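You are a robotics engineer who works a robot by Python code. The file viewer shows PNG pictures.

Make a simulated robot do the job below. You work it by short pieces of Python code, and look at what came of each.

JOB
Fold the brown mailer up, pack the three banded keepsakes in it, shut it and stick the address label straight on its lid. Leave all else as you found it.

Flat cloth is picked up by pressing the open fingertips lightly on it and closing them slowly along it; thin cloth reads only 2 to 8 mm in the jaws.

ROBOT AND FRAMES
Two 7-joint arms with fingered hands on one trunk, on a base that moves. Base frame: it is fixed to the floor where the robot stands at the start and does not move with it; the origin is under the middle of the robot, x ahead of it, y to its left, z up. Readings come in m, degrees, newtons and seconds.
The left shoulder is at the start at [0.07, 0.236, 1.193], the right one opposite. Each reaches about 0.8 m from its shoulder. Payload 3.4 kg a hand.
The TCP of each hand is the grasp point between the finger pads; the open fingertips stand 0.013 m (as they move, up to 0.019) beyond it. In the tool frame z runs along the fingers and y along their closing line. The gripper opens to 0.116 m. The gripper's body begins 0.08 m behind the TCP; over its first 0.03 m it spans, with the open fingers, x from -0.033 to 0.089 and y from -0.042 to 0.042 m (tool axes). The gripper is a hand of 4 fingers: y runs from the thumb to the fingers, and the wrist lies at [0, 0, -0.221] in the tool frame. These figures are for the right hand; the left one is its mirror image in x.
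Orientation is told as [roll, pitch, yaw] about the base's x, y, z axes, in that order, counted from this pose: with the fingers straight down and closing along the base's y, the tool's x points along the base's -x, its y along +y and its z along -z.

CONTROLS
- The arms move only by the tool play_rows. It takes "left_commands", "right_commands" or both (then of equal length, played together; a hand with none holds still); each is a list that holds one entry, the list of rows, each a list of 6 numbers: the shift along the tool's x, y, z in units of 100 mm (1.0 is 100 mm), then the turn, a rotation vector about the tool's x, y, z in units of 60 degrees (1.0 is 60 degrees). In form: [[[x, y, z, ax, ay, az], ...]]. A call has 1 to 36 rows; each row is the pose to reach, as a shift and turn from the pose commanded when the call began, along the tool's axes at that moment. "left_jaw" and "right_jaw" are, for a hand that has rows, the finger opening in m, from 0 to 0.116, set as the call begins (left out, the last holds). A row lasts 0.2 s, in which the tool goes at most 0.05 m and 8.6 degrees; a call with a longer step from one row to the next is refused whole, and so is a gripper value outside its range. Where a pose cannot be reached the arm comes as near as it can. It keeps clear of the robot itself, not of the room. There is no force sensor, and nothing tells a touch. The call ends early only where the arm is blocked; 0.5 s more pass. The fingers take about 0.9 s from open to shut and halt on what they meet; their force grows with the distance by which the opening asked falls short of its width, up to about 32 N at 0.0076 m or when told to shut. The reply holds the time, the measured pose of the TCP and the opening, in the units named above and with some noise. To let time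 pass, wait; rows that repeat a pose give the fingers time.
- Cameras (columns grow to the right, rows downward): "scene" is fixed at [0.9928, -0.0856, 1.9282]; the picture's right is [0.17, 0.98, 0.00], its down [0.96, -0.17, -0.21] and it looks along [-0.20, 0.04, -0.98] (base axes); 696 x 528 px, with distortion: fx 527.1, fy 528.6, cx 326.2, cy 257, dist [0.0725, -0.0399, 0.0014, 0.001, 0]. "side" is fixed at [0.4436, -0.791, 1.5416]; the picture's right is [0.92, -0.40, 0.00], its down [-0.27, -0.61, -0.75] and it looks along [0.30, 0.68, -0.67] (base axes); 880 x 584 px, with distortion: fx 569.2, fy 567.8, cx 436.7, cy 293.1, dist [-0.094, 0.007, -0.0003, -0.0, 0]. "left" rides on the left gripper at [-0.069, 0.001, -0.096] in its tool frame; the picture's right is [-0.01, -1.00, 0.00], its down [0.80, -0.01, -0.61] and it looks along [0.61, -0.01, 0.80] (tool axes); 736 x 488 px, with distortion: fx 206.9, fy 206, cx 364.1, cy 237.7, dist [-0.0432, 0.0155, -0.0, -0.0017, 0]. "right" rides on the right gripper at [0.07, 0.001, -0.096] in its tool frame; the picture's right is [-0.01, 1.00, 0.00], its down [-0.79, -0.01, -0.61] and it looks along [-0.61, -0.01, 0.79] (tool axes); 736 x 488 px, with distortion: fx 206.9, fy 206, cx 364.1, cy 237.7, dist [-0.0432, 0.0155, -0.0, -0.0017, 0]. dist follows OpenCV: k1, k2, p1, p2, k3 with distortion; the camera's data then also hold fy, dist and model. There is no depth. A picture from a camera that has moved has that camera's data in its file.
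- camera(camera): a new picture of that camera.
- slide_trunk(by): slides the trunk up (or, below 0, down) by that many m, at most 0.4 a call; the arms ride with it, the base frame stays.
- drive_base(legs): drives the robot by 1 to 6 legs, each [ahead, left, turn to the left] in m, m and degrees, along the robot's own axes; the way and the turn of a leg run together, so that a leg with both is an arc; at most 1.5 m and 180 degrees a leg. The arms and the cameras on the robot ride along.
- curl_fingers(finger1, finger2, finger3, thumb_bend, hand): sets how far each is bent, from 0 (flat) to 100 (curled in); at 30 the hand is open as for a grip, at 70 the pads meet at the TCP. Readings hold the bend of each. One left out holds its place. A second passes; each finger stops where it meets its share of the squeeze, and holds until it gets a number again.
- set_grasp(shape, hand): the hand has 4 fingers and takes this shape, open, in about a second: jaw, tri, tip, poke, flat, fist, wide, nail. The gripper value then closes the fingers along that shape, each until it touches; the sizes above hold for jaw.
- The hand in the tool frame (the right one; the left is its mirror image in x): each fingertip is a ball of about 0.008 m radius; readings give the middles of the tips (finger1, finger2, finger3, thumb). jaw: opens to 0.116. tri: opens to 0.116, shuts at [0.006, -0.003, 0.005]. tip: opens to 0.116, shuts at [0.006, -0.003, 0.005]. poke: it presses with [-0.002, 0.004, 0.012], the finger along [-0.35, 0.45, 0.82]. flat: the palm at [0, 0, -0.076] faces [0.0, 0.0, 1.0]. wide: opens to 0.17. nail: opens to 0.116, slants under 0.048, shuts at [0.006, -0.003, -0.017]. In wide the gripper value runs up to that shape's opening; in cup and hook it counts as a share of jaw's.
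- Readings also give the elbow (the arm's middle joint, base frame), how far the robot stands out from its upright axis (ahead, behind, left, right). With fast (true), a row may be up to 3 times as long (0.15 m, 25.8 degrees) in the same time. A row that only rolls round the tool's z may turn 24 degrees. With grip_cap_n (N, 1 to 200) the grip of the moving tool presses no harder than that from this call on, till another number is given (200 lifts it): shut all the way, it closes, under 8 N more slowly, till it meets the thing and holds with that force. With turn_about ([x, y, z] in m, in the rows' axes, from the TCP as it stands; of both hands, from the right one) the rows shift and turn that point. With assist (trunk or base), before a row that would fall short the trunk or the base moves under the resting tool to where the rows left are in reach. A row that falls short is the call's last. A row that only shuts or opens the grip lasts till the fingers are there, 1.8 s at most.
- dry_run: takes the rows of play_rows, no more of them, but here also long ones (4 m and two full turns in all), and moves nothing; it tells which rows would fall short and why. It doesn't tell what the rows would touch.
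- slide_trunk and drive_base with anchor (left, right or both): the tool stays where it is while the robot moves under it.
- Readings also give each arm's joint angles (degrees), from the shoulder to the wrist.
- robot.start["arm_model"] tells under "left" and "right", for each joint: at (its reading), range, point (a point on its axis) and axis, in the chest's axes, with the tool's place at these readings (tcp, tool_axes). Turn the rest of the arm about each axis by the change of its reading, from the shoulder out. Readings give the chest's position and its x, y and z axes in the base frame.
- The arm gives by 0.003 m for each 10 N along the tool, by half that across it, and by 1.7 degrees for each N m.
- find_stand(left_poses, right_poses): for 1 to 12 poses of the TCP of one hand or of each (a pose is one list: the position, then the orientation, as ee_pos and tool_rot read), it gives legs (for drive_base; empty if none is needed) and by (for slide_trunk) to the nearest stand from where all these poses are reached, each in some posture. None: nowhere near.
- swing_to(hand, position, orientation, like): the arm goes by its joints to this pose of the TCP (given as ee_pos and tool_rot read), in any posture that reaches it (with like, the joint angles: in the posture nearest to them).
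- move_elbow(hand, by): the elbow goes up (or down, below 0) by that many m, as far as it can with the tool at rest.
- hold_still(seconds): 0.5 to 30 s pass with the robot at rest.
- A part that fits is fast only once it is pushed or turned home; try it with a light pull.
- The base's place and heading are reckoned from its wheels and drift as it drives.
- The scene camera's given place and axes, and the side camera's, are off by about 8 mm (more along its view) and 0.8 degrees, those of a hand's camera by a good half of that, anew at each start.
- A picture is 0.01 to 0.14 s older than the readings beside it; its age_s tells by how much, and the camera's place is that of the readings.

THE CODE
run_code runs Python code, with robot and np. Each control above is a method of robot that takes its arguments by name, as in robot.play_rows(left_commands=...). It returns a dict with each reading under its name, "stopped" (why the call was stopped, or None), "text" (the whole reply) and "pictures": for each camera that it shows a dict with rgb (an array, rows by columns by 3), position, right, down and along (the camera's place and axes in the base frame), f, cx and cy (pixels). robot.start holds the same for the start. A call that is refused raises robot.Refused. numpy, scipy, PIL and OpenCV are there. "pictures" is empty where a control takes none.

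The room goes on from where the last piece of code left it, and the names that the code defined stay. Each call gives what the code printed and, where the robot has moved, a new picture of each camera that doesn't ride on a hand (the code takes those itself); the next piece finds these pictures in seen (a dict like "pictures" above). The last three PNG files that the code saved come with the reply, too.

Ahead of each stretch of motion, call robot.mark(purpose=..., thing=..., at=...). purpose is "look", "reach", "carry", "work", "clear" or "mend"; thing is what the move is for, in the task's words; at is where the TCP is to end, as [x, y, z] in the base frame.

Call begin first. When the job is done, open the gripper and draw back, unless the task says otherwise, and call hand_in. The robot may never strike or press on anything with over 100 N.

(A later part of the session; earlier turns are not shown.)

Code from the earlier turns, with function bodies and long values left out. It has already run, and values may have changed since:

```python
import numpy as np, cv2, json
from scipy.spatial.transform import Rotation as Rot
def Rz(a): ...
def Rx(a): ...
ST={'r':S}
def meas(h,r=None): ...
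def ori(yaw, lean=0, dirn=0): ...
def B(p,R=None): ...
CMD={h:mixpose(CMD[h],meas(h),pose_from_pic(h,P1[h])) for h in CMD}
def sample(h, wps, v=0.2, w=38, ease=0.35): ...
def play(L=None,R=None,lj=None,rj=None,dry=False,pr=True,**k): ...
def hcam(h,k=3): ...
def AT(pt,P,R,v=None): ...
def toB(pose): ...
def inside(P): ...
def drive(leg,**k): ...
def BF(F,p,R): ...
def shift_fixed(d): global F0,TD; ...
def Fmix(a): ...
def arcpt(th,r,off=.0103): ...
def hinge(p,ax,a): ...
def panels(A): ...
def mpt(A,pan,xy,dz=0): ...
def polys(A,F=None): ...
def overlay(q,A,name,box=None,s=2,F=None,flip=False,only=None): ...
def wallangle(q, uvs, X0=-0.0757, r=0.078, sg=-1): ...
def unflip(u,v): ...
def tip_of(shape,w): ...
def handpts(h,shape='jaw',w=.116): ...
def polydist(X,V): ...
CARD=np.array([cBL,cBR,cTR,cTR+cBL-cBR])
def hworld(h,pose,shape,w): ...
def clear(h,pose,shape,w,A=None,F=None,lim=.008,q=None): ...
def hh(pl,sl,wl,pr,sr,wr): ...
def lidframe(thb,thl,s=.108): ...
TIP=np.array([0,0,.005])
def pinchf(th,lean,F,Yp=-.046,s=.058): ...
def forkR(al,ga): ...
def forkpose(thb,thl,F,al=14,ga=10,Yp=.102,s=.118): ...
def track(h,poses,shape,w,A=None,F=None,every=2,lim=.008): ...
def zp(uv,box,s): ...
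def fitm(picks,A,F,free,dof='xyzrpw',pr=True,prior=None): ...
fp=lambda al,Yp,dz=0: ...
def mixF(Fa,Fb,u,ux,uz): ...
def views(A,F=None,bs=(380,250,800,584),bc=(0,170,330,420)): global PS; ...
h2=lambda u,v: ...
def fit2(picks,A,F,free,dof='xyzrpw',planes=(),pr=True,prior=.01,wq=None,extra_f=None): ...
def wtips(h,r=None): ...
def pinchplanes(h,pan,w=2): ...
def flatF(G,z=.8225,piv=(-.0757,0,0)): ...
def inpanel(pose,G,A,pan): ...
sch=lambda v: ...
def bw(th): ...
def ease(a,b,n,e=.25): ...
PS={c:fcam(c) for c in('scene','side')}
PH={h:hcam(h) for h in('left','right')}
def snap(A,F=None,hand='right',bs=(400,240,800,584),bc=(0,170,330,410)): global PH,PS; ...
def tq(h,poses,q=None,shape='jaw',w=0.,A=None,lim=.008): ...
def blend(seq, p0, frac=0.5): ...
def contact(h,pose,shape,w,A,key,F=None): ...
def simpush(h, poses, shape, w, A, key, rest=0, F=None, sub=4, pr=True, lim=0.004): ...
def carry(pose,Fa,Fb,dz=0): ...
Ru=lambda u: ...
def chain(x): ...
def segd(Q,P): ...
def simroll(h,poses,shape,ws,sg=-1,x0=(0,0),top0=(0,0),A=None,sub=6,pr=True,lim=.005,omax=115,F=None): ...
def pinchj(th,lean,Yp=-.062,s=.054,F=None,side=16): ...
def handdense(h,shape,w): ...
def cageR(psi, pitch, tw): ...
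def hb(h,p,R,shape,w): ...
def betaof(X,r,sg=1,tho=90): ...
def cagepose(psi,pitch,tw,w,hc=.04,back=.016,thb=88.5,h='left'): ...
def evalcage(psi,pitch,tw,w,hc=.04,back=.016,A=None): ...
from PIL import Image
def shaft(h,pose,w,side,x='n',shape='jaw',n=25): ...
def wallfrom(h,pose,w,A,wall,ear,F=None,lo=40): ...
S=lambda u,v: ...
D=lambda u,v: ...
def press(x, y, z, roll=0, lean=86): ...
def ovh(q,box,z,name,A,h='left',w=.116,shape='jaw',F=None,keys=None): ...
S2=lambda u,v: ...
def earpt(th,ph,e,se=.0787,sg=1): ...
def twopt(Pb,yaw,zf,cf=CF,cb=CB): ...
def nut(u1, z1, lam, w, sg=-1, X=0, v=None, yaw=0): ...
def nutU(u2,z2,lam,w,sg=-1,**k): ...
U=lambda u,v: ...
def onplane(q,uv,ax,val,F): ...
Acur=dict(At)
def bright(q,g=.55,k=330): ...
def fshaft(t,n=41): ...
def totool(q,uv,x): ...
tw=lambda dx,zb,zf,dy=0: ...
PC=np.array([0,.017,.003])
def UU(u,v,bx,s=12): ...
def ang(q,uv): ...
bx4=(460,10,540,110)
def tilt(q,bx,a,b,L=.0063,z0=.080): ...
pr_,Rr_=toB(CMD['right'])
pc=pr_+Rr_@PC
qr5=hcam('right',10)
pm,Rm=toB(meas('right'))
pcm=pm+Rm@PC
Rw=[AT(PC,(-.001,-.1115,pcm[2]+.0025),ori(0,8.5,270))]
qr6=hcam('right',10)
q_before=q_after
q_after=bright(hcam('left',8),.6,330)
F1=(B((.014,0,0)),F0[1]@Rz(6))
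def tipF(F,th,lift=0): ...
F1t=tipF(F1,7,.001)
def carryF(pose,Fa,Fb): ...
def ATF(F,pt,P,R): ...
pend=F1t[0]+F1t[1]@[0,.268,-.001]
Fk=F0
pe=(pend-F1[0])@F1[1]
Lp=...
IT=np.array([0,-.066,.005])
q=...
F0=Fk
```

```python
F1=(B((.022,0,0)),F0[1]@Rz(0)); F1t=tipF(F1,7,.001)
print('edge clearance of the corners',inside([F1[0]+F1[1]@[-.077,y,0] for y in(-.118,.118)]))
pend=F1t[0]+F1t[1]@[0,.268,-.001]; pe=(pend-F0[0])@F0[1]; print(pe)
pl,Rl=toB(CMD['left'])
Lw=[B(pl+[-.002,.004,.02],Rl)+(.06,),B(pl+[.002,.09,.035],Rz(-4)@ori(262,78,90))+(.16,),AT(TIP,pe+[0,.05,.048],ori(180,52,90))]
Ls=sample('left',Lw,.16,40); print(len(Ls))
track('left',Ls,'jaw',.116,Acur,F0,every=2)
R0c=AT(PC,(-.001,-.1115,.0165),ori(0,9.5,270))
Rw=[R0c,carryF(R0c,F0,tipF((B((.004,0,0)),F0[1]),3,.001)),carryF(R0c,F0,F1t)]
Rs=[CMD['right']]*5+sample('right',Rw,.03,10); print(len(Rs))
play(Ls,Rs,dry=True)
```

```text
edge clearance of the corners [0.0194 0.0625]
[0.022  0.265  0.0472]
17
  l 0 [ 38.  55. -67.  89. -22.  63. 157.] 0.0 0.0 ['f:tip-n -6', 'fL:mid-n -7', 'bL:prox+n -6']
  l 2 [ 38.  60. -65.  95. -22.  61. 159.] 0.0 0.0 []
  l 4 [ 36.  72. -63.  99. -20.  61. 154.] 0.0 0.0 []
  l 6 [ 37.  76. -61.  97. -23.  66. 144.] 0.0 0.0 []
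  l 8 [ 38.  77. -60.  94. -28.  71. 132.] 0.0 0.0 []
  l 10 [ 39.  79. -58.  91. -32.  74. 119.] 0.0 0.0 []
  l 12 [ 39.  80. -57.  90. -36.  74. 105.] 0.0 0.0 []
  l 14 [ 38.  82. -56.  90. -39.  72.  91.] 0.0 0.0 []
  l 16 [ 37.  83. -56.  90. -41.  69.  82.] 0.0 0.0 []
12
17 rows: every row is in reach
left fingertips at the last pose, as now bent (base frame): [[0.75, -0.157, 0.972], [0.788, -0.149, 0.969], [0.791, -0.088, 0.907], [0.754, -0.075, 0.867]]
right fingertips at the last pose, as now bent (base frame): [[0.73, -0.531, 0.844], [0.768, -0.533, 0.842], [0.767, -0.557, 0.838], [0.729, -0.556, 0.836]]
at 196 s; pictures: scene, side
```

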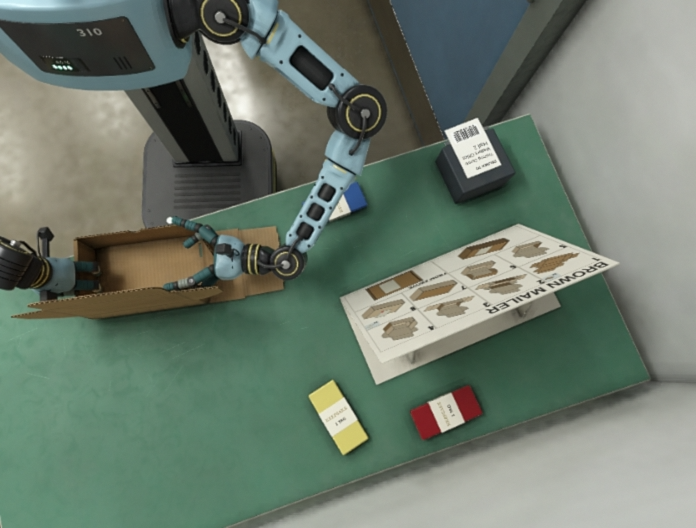

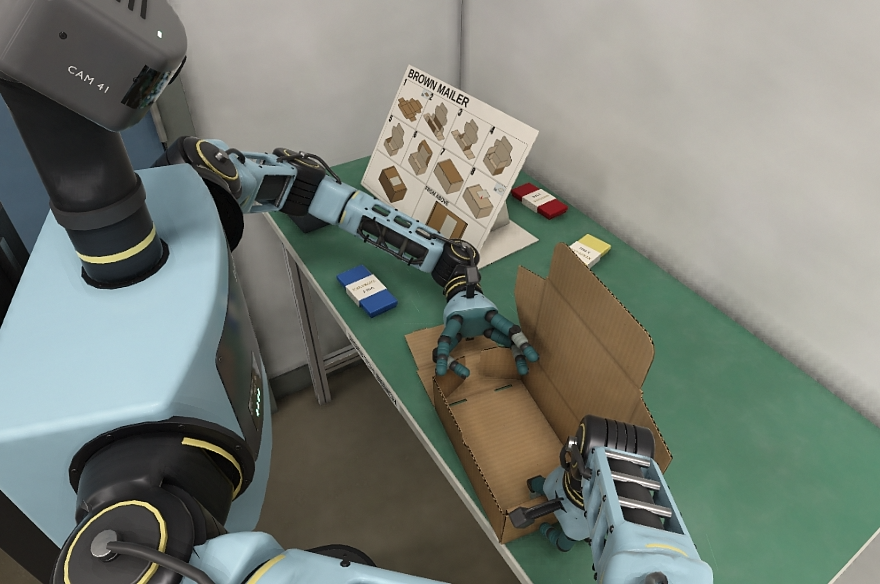

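```python
robot.mark(purpose='reach',thing='left side panel of the mailer',at=list(map(float,Lw[-1][0])))
play(Ls,Rs,rj=0.0,grip_cap_n=14)
Fk=F0; F0=F1
print(ST['r']['left_bend'],ST['r'].get('right_bend'))
Acur.update(f=85,b=85)
snap(Acur,F1t,'left')
```

```text
left B [0.0209 0.3171 0.1001] err mm [-1.1 -1.8  1.9] rot [-0.  -0.1 -0.2] open 0.1176 q [ 35.  84. -54.  92. -40.  68.  82.]
right B [ 0.0212 -0.1303  0.0148] err mm [ 0.2  0.7 -1.5] rot [-0.4  0.2  0.2] open 0.0032 q [  94.   39. -121.   96.  -76.   50.  132.]
t 201.0 stopped None
[29.0, 35.0, 59.0, 25.0] [58.0, 57.0, 77.0, 70.0]
at 201 s; pictures: scene, side, b.png, a.png, c.png
```

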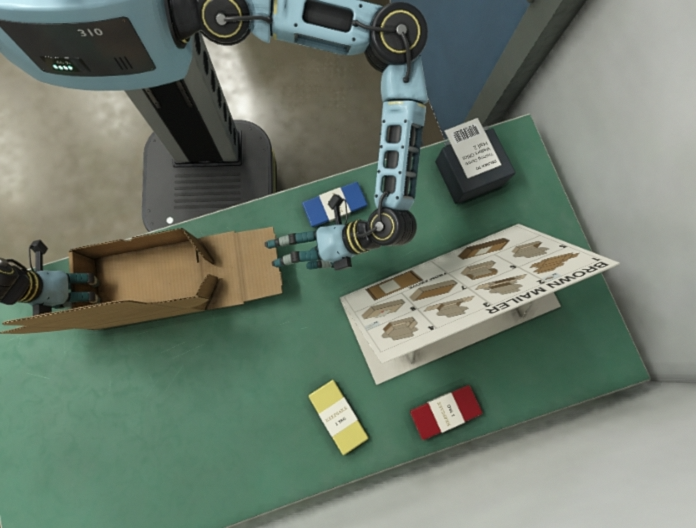

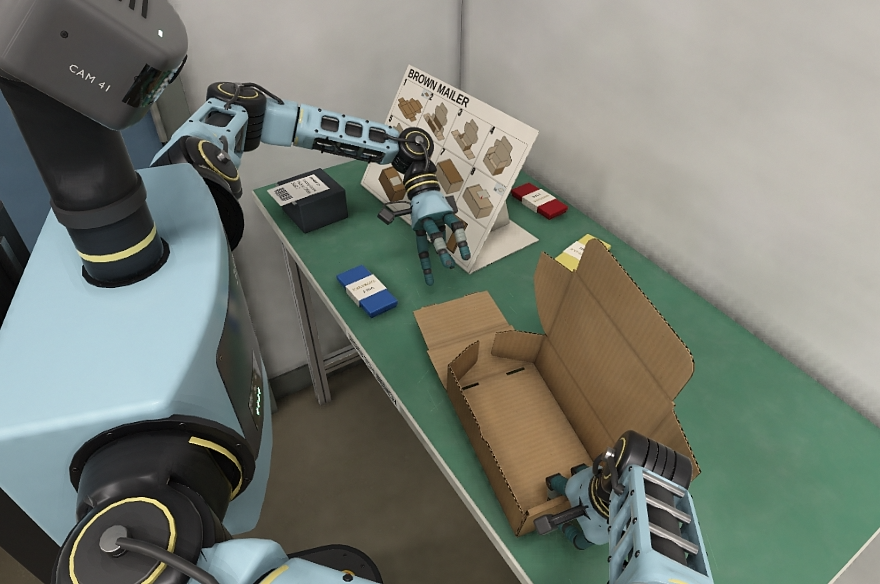

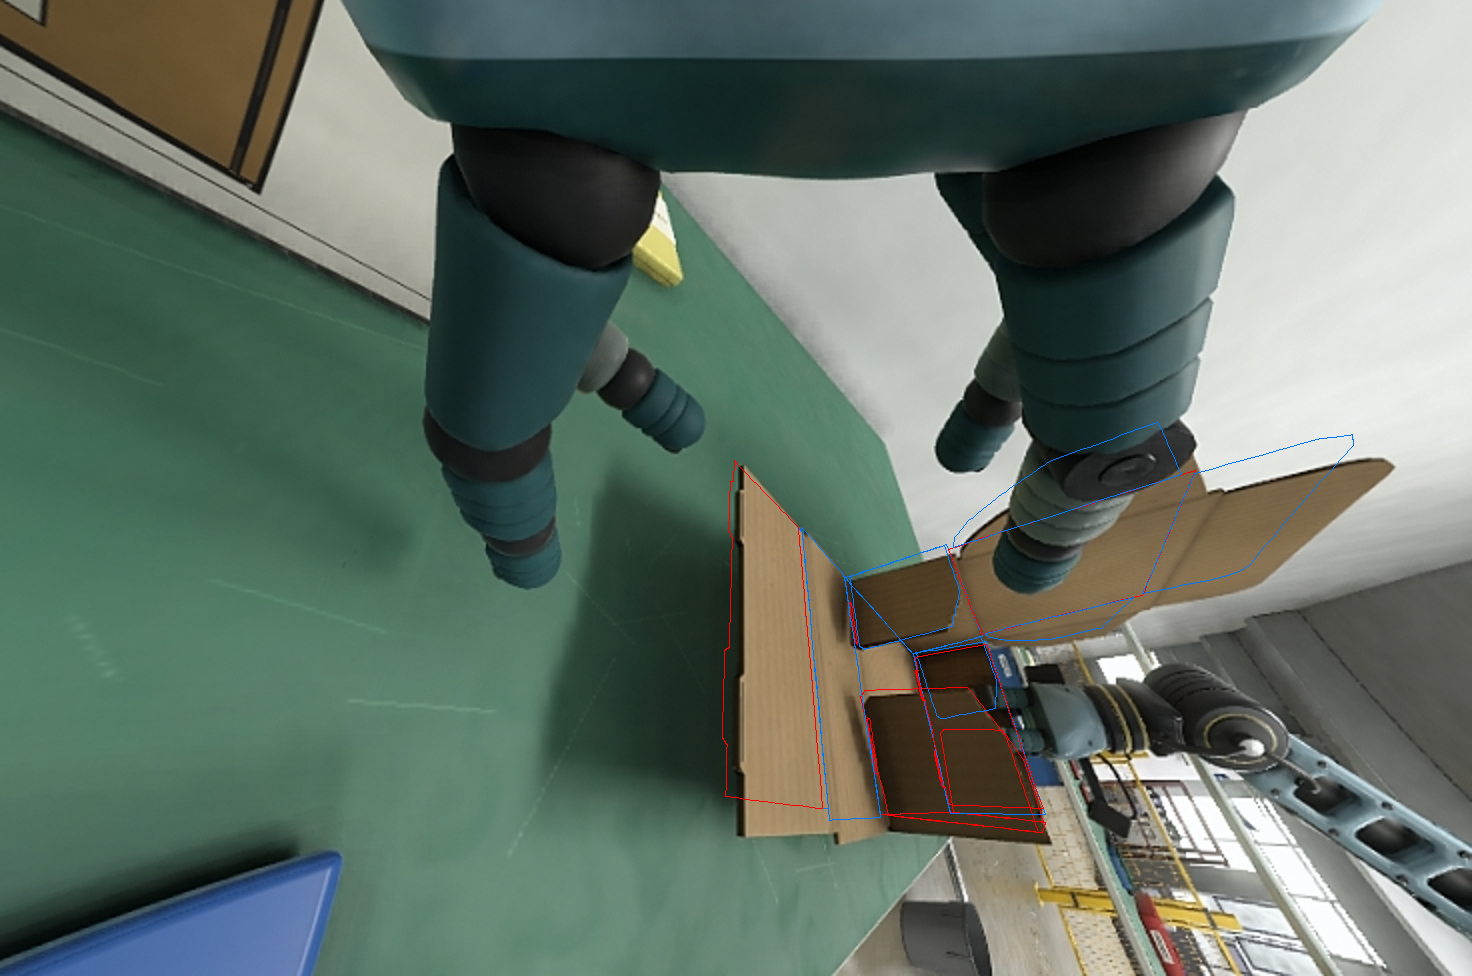

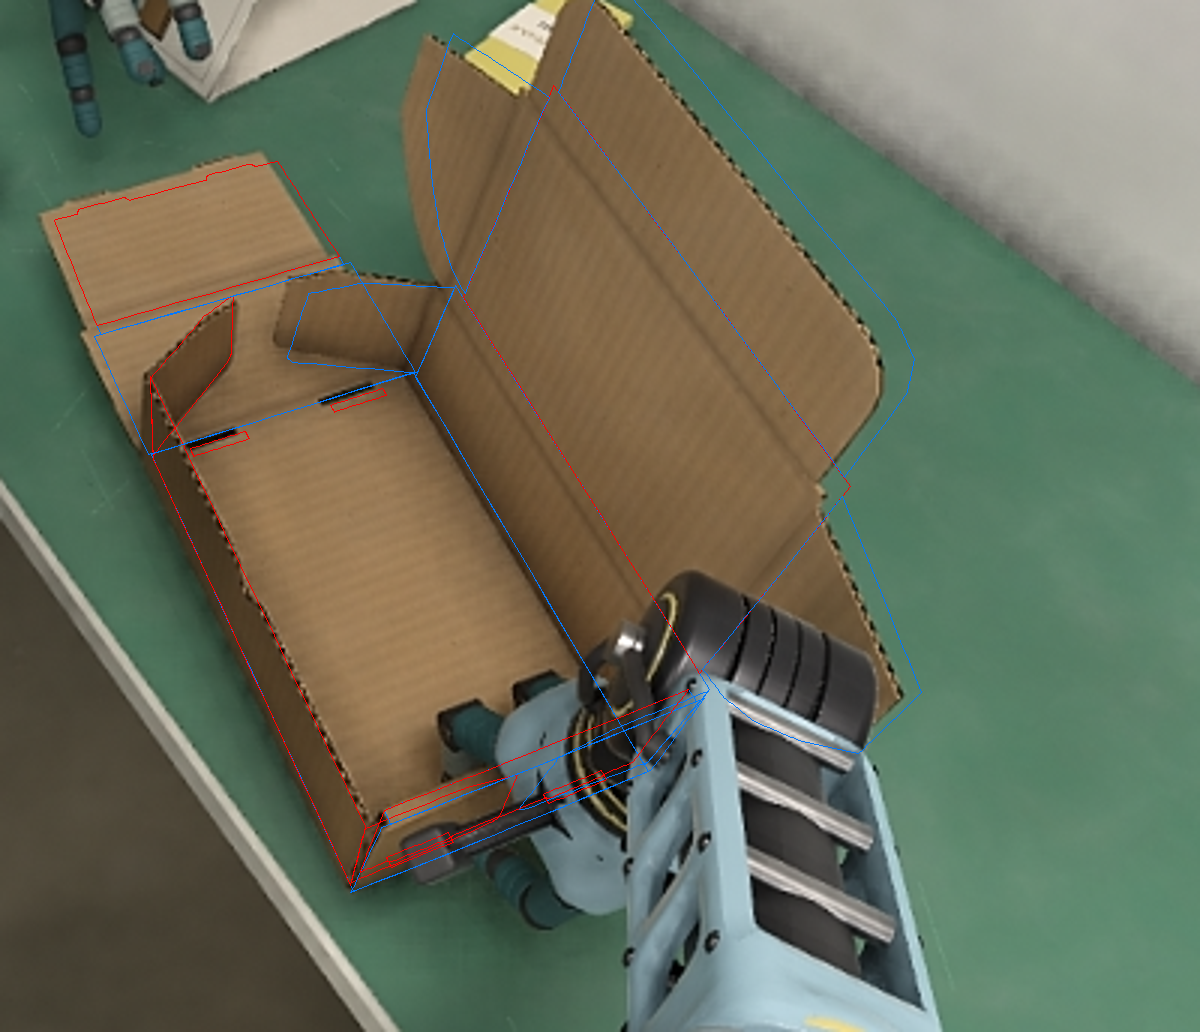

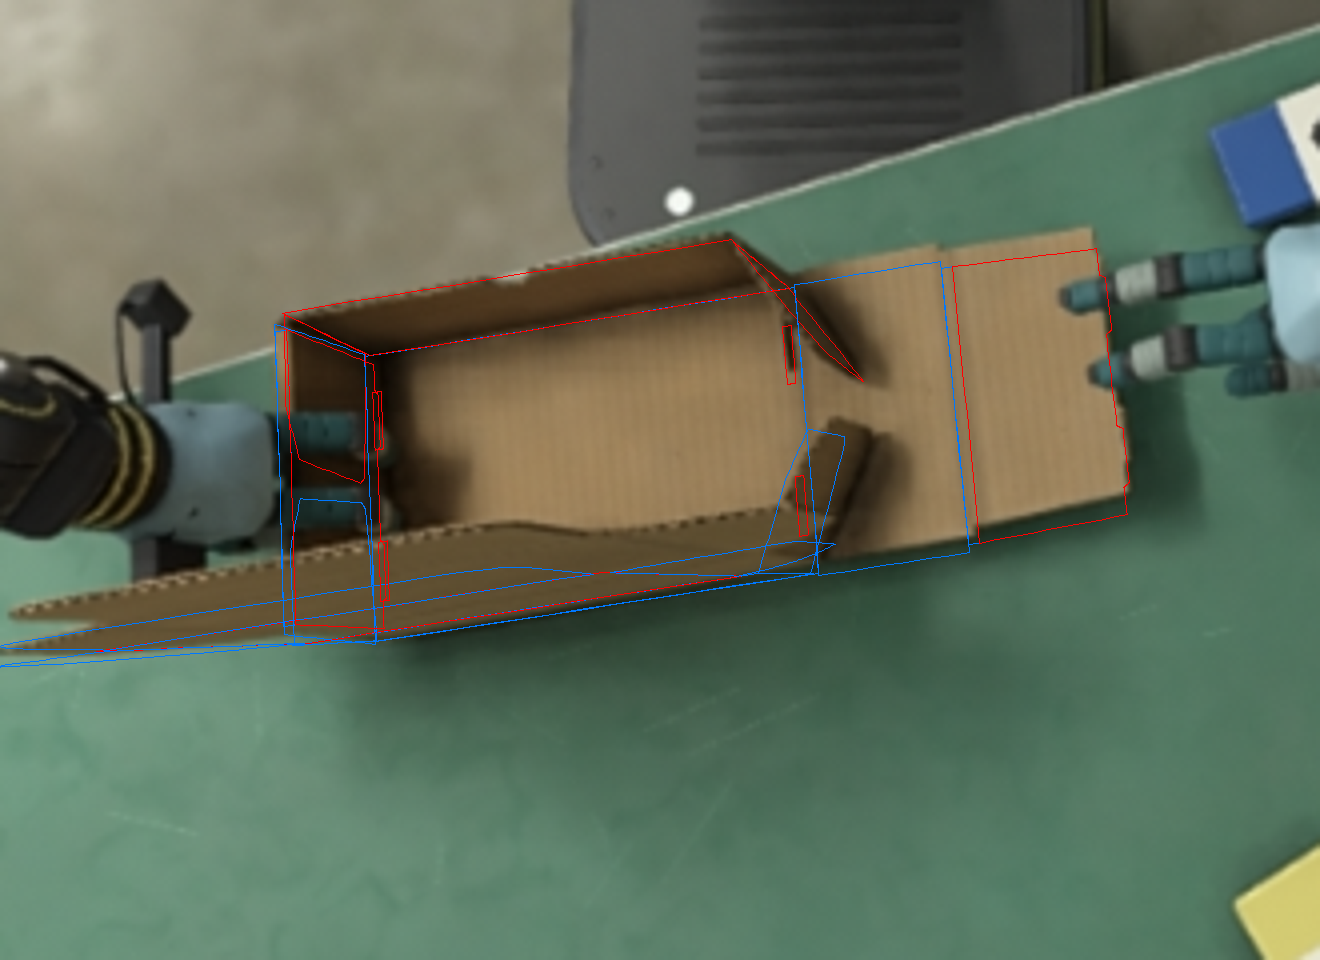

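```python
qs,qc,ql=PS['side'],PS['scene'],PH['left']
pk=[(qs,D(40,214),'iL',(-.070,.280)),(qs,D(262,152),'iL',(.070,.280)),(qs,D(80,332),'oL',(-.077,.197)),(qs,D(350,891),'oR',(-.077,-.118)),(qs,D(428,36),'dL',(.271,.1765)),
(qs,D(210,438),'base',(-.04,.112)),(qs,D(346,393),'base',(.04,.112)),(qs,D(146,372),'f',(-.1537,.115)),
(qc,S(1090,228),'iL',(-.070,.280)),(qc,S(1125,492),'iL',(.070,.280)),(qc,S(937,243),'oL',(-.077,.197)),(qc,S(281,315),'f',(-.1537,-.115)),(qc,S(729,233),'f',(-.1537,.115)),
(ql,unflip(742,463),'iL',(.070,.280)),(ql,unflip(741,835),'iL',(-.070,.280)),(ql,unflip(837,843),'oL',(-.077,.197)),
(qs,D(234,300),'fL',(-.137,.1865)),(qs,D(288,279),'bL',(.137,.1865)),(qs,D(274,341),'bL',(.083,.1865)),(qs,D(234,358),'fL',(-.083,.1865)),(qc,S(828,420),'bL',(.137,.1865)),(qc,S(868,427),'bL',(.083,.1865))]
print(list(panels(Acur).keys()))
Ft,At=fit2(pk,{**Acur,'oL':0},F1t,['f','b','fL','bL','oL'])
print('in flat frame',(Ft[0]-F0[0])@F0[1],Rot.from_matrix(F0[1].T@Ft[1]).as_euler('xyz',degrees=True))
print('end',(Ft[0]+Ft[1]@mpt(At,'iL',(0,.280))-F0[0])@F0[1],'ear ends',mpt(At,'fL',(-.137,.1865)),mpt(At,'bL',(.137,.1865)))
snap(At,Ft,'left')
```

```text
['base', 'f', 'b', 'lid', 'tuck', 'fL', 'bL', 'dL', 'oL', 'sL', 'iL', 'slotL1', 'slotL-1', 'fR', 'bR', 'dR', 'oR', 'sR', 'iR', 'slotR1', 'slotR-1']
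pose [ 0.7535 -0.4289  0.8389] [ 7.92 -0.34 -1.47] {'f': 87.0, 'b': 86.9, 'fL': 62.6, 'bL': 60.1, 'oL': 0.6} res [0.8 0.4 0.3 0.6 1.7 1.  0.5 1.1 0.8 1.3 0.6 0.8 0.3 0.7 0.5 1.5 0.5 1.2 0.3 1.5 1.  0.6] []
in flat frame [-0.0028  0.0017  0.0164] [ 7.9204 -0.3356  1.2637]
end [-0.0092  0.2787  0.0568] ear ends [-0.0155  0.1479  0.0646] [0.0171 0.1506 0.0645]
at 201 s; pictures: b.png, a.png, c.png
```

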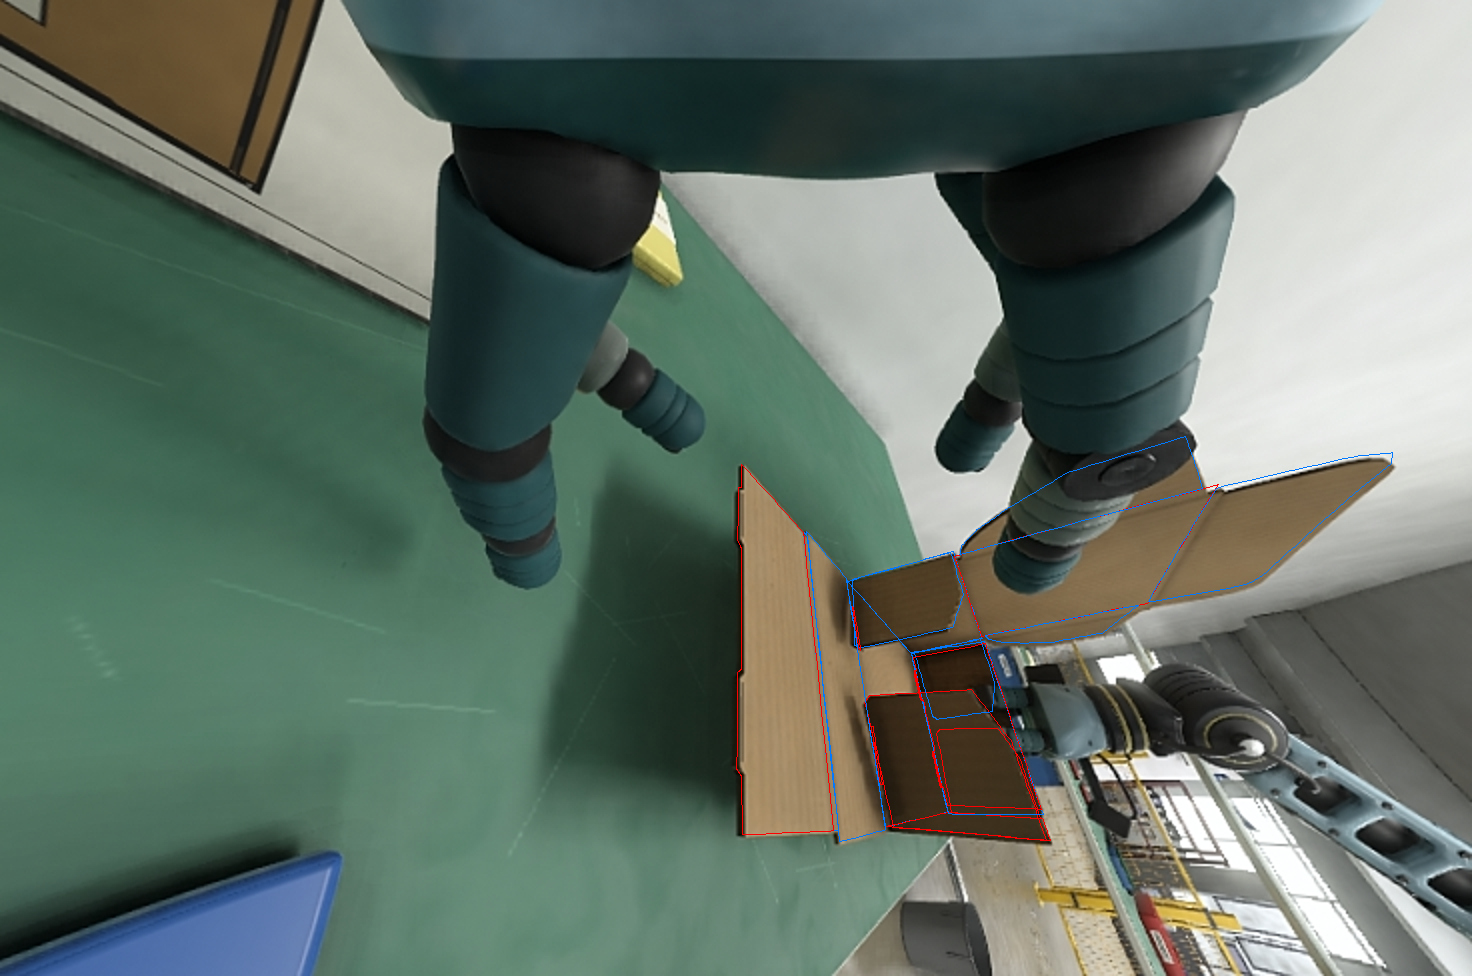

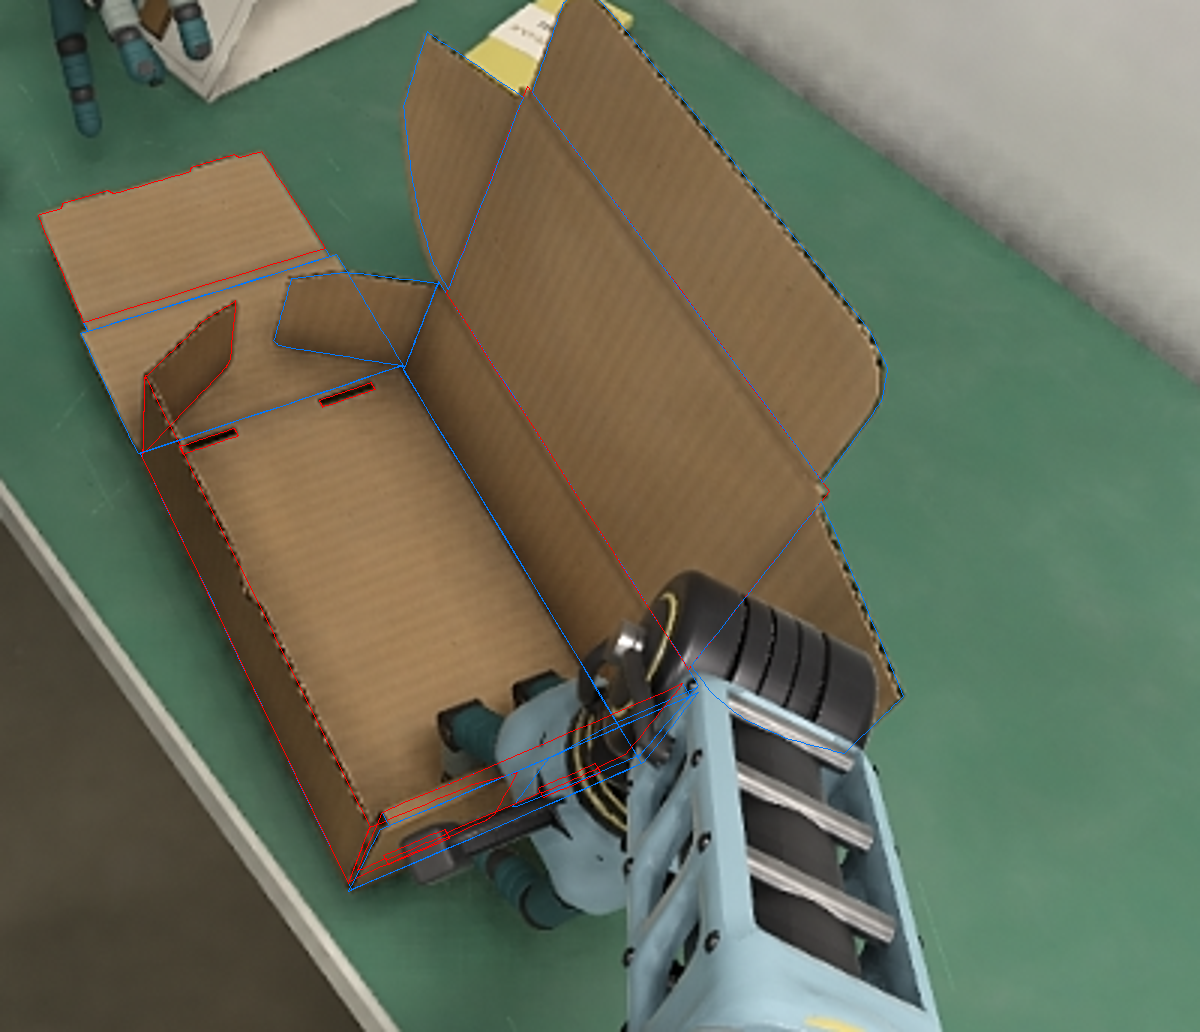

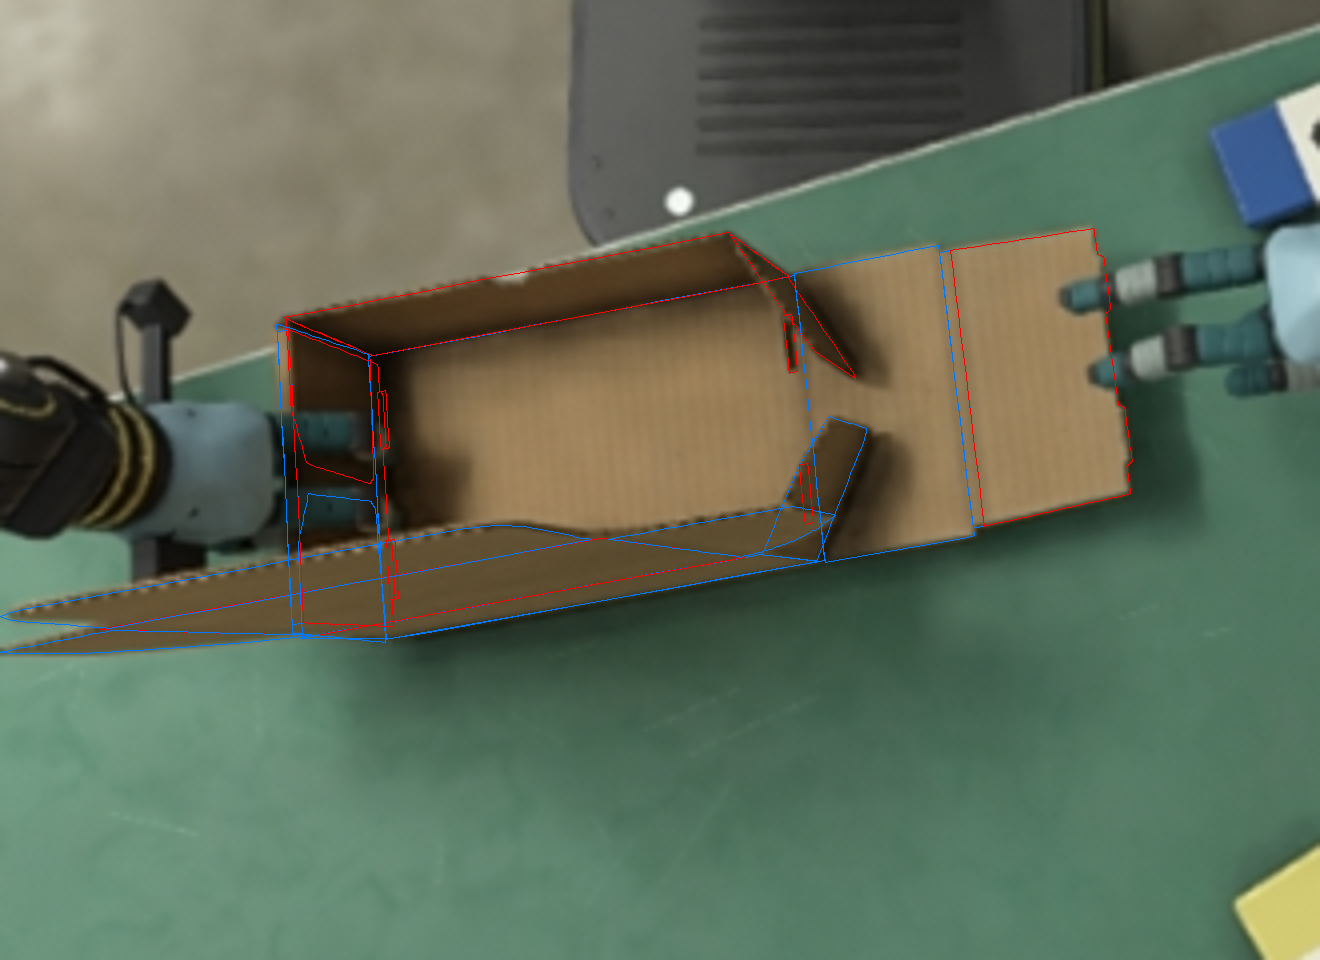

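```python
Acur=dict(At)
pv=np.array([0,-.119,-.0022]); yaw=Rot.from_matrix(Ft[1]).as_euler('xyz',degrees=True)[2]; P=Ft[0]+Ft[1]@pv; print('pivot z',P[2]-.8225+.0022)
R2=Rz(yaw); c2=P-R2@pv; c2[2]=.8225; F0=(c2,R2); print(F0[0],yaw)
pe=(Ft[0]+Ft[1]@mpt(At,'iL',(0,.262),-.0011)-F0[0])@F0[1]; print(pe)
off=np.array([.001,.0015,-.0018])
Lw=[AT(TIP,pe+off+[0,.028,.009],ori(180,52,90)),AT(TIP,pe+off,ori(180,52,90))+(.05,)]
Ls=sample('left',Lw,.07,30); print(len(Ls))
track('left',Ls,'jaw',.03,At,Ft,every=1,lim=.008)
robot.mark(purpose='reach',thing='left side panel of the mailer',at=list(map(float,Lw[-1][0])))
play(Ls,lj=.03)
snap(At,Ft,'left')
```

```text
pivot z -4.130381106894499e-06
[ 0.7536 -0.4275  0.8225] -1.4677783875899133
[-0.0003  0.258   0.053 ]
8
  l 0 [ 35.  82. -55.  90. -41.  69.  82.] 0.0 0.0 []
  l 1 [ 34.  82. -55.  91. -41.  67.  82.] 0.0 0.0 []
  l 2 [ 33.  82. -56.  92. -41.  64.  81.] 0.0 0.0 []
  l 3 [ 33.  81. -57.  93. -42.  62.  82.] 0.0 0.0 []
  l 4 [ 32.  80. -57.  94. -43.  60.  83.] 0.0 0.0 []
  l 5 [ 33.  79. -57.  95. -44.  59.  84.] 0.0 0.0 []
  l 6 [ 33.  78. -57.  95. -45.  58.  85.] 0.0 0.0 ['iL:tip+n 8']
  l 7 [ 33.  78. -57.  96. -45.  58.  85.] 0.0 0.0 ['iL:tip+n 8']
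left B [0.0011 0.2626 0.0555] err mm [ 0.4 -0.8  1.2] rot [ 0.4  0.2 -0. ] open 0.0294 q [ 32.  79. -57.  97. -45.  58.  86.]
right B [-0.001  -0.1338  0.015 ] err mm [ 0.2  0.4 -1.3] rot [-0.4  0.2  0.2] open 0.0032 q [  94.   39. -121.   96.  -76.   50.  132.]
t 203.3 stopped None
at 203 s; pictures: scene, side, b.png, a.png, c.png
```

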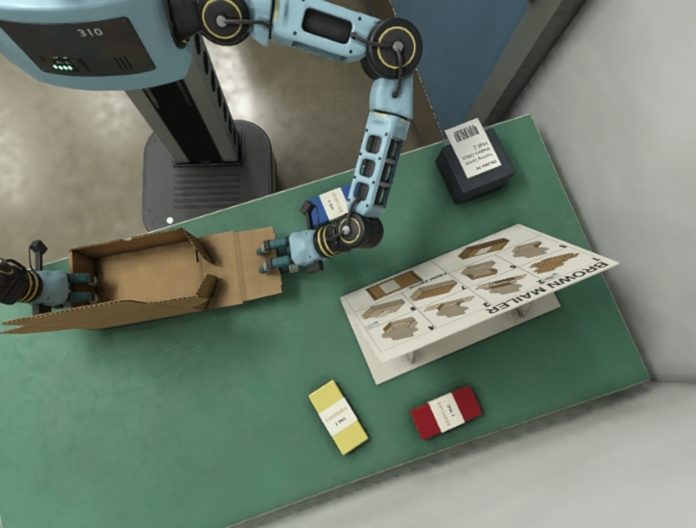

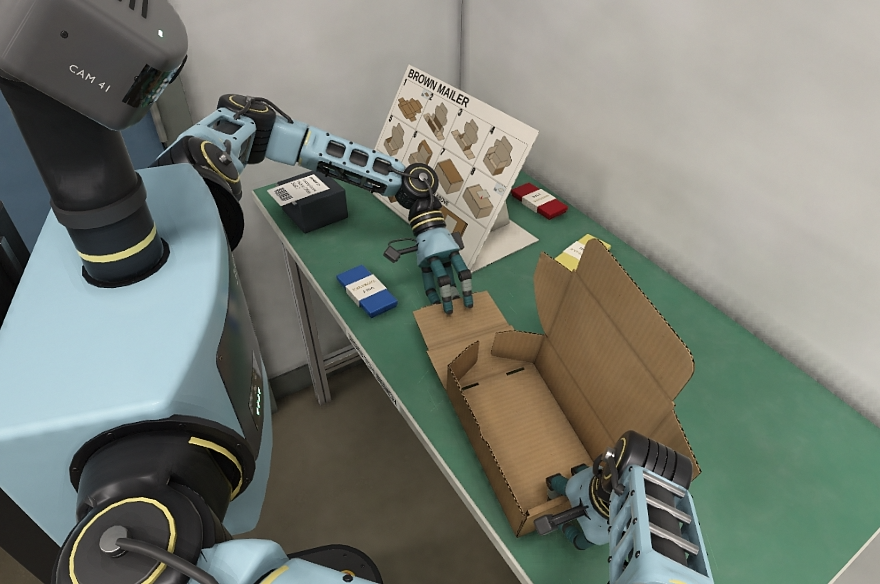

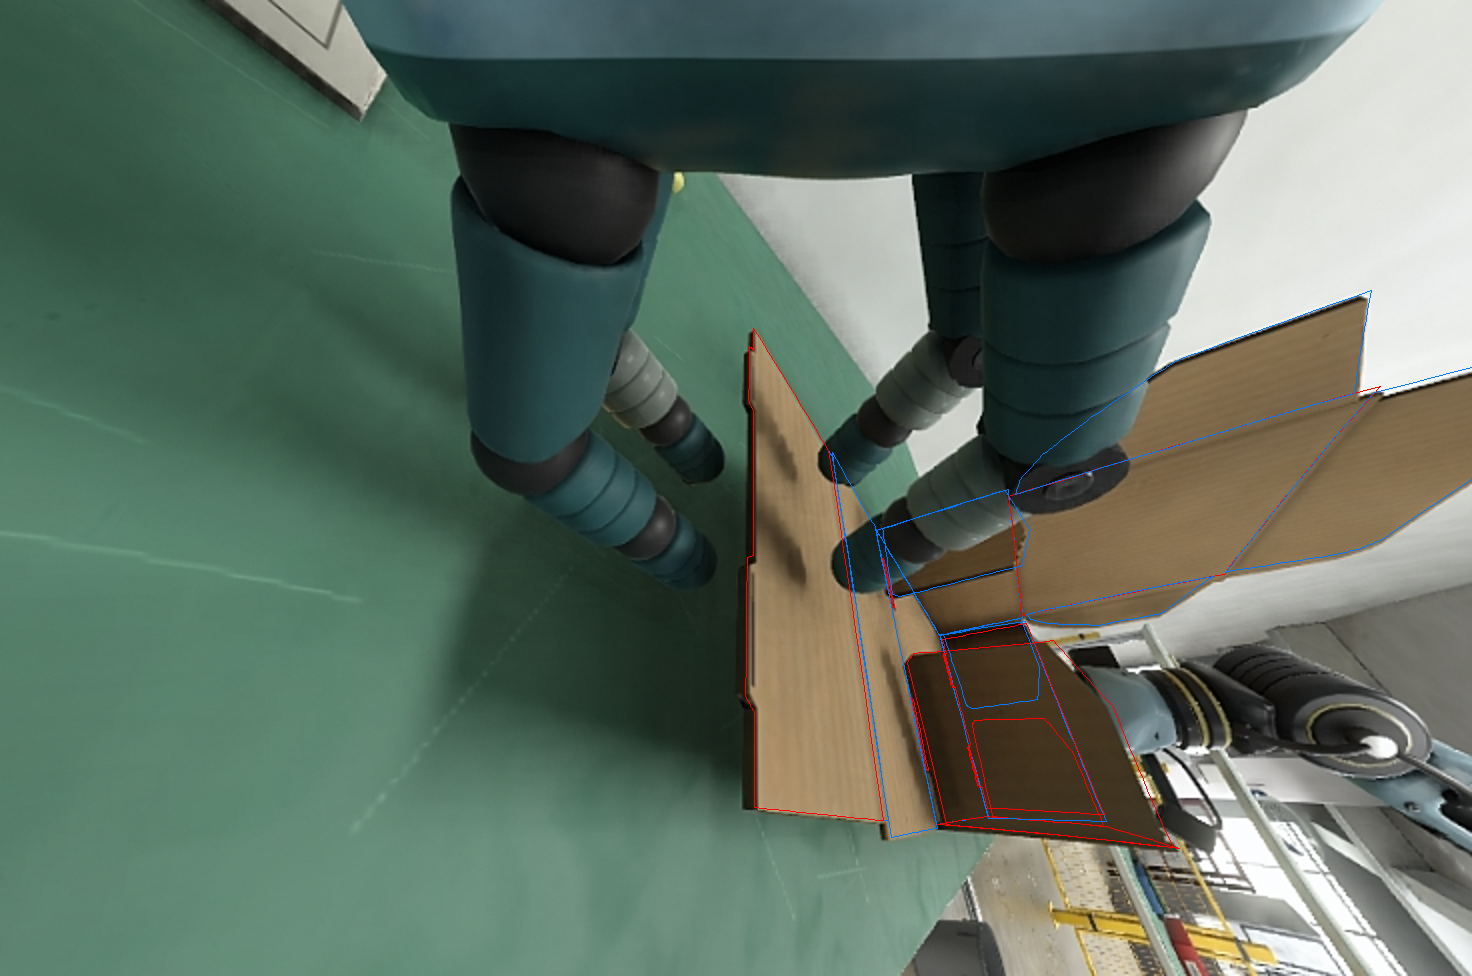

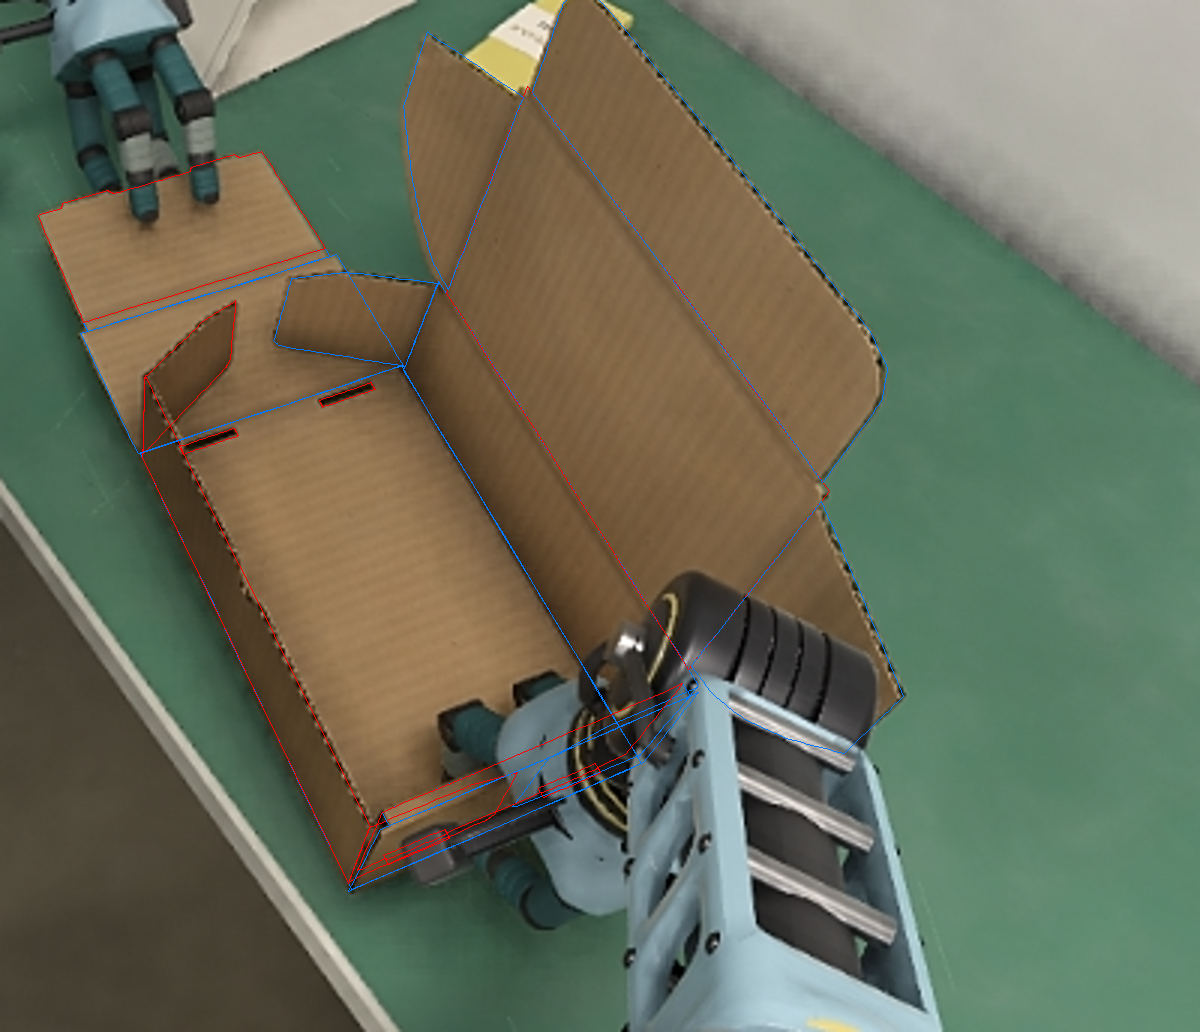

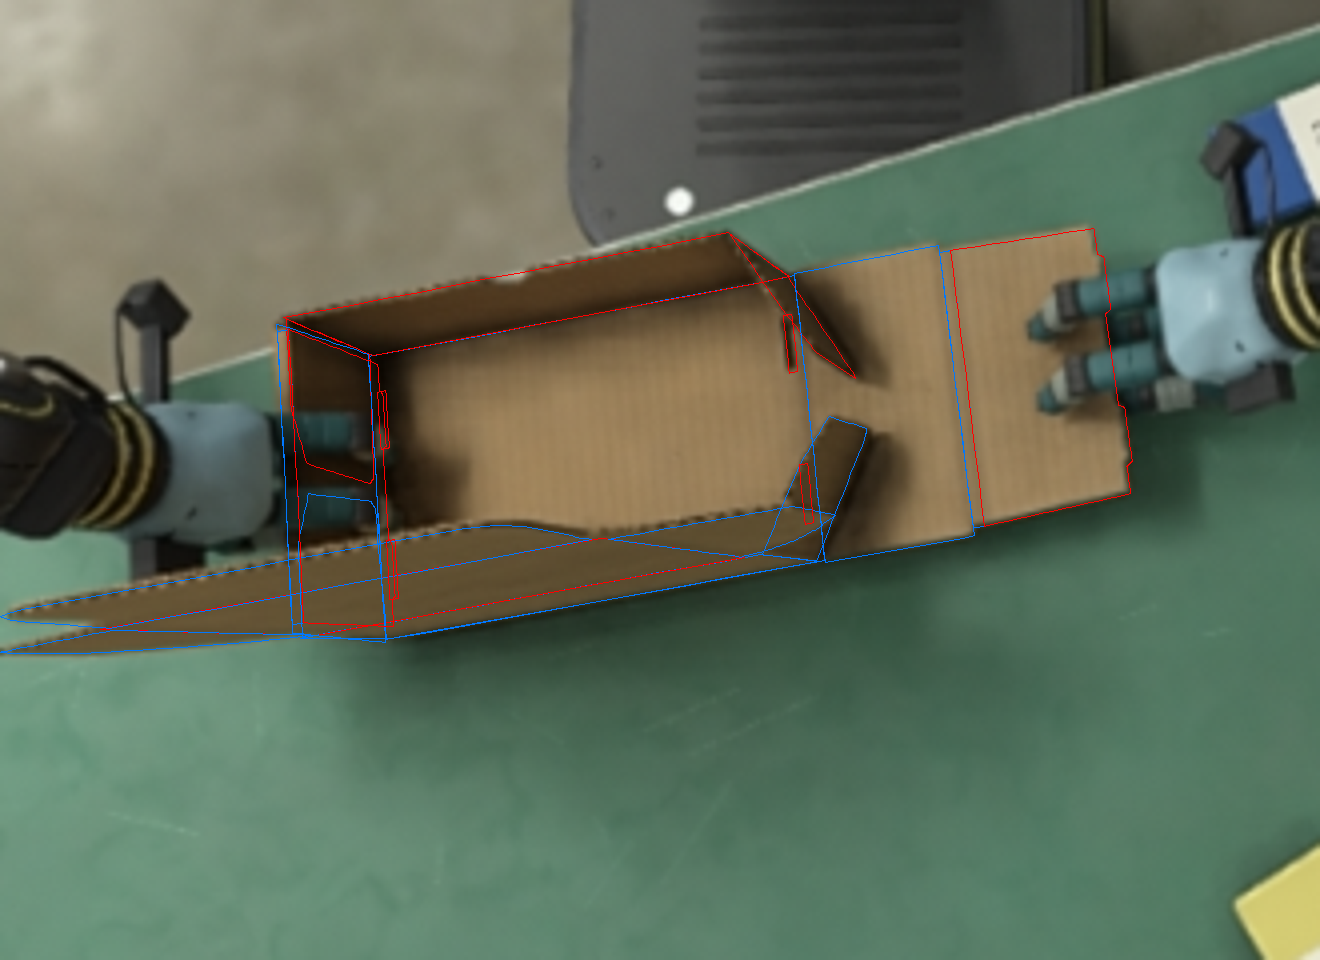

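```python
robot.mark(purpose='work',thing='left side panel of the mailer',at=list(map(float,B((0,.263,.029)))))
play([CMD['left']],lj=0.0,grip_cap_n=10)
print(ST['r']['left_bend'],(wtips('left')-F0[0])@F0[1])
Rflat=carryF(CMD['right'],Ft,F0); pr_,Rr_=toB(Rflat); pc=pr_+Rr_@PC; print(pc)
ryaw=Rot.from_matrix(Rr_@ori(0,8.6,270).T).as_euler('xyz',degrees=True); print(ryaw)
Rw=[AT(PC,pc,Rz(ryaw[2])@ori(0,5,270))]
Rs=sample('right',Rw,.03,12)
Lw=[AT(TIP,np.array([0,.2592,.026])+off*[1,.7,.7],ori(180,49,90))]
Ls=sample('left',Lw,.03,12); print(len(Rs),len(Ls))
play(Ls,Rs)
print(ST['r']['left_bend'],(wtips('left')-F0[0])@F0[1]); print(ST['r']['right_bend'],(wtips('right')-F0[0])@F0[1])
Acur.update(oL=10)
snap(Acur,F0,'left')
```

```text
left B [-0.0002  0.2638  0.0552] err mm [-0.8  0.3  0.9] rot [ 0.1  0.1 -0. ] open 0.0023 q [ 32.  79. -57.  97. -45.  58.  86.]
right B [-0.0011 -0.1333  0.0148] err mm [ 0.1  0.9 -1.5] rot [-0.5  0.2  0.3] open 0.0032 q [  94.   39. -121.   96.  -76.   50.  133.]
t 205.0 stopped None
[70.0, 70.0, 70.0, 69.0] [[-0.019   0.2559  0.0595]
 [ 0.0188  0.2555  0.0591]
 [ 0.0193  0.2648  0.0473]
 [-0.0193  0.2654  0.0464]]
[-0.0007 -0.1142  0.0178]
[-0.0259  0.1582 -1.2979]
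7 7
left B [0.0001 0.2624 0.0308] err mm [-0.9 -1.6  2.8] rot [-0.2  0.   0.3] open 0.0024 q [ 32.  77. -59.  96. -49.  55.  86.]
right B [-0.0019 -0.1315  0.0185] err mm [-0.9 -0.1 -0.8] rot [0.  0.1 0.1] open 0.0035 q [  99.   30. -126.   96.  -81.   55.  144.]
t 206.9 stopped None
[70.0, 70.0, 71.0, 69.0] [[-0.0187  0.2542  0.0347]
 [ 0.0191  0.254   0.0343]
 [ 0.0196  0.2639  0.023 ]
 [-0.0193  0.2642  0.0232]]
[57.0, 57.0, 77.0, 70.0] [[-0.0198 -0.1042  0.0175]
 [ 0.0181 -0.1054  0.0181]
 [ 0.0171 -0.1249  0.0182]
 [-0.0206 -0.1253  0.0168]]
at 207 s; pictures: scene, side, b.png, a.png, c.png
```

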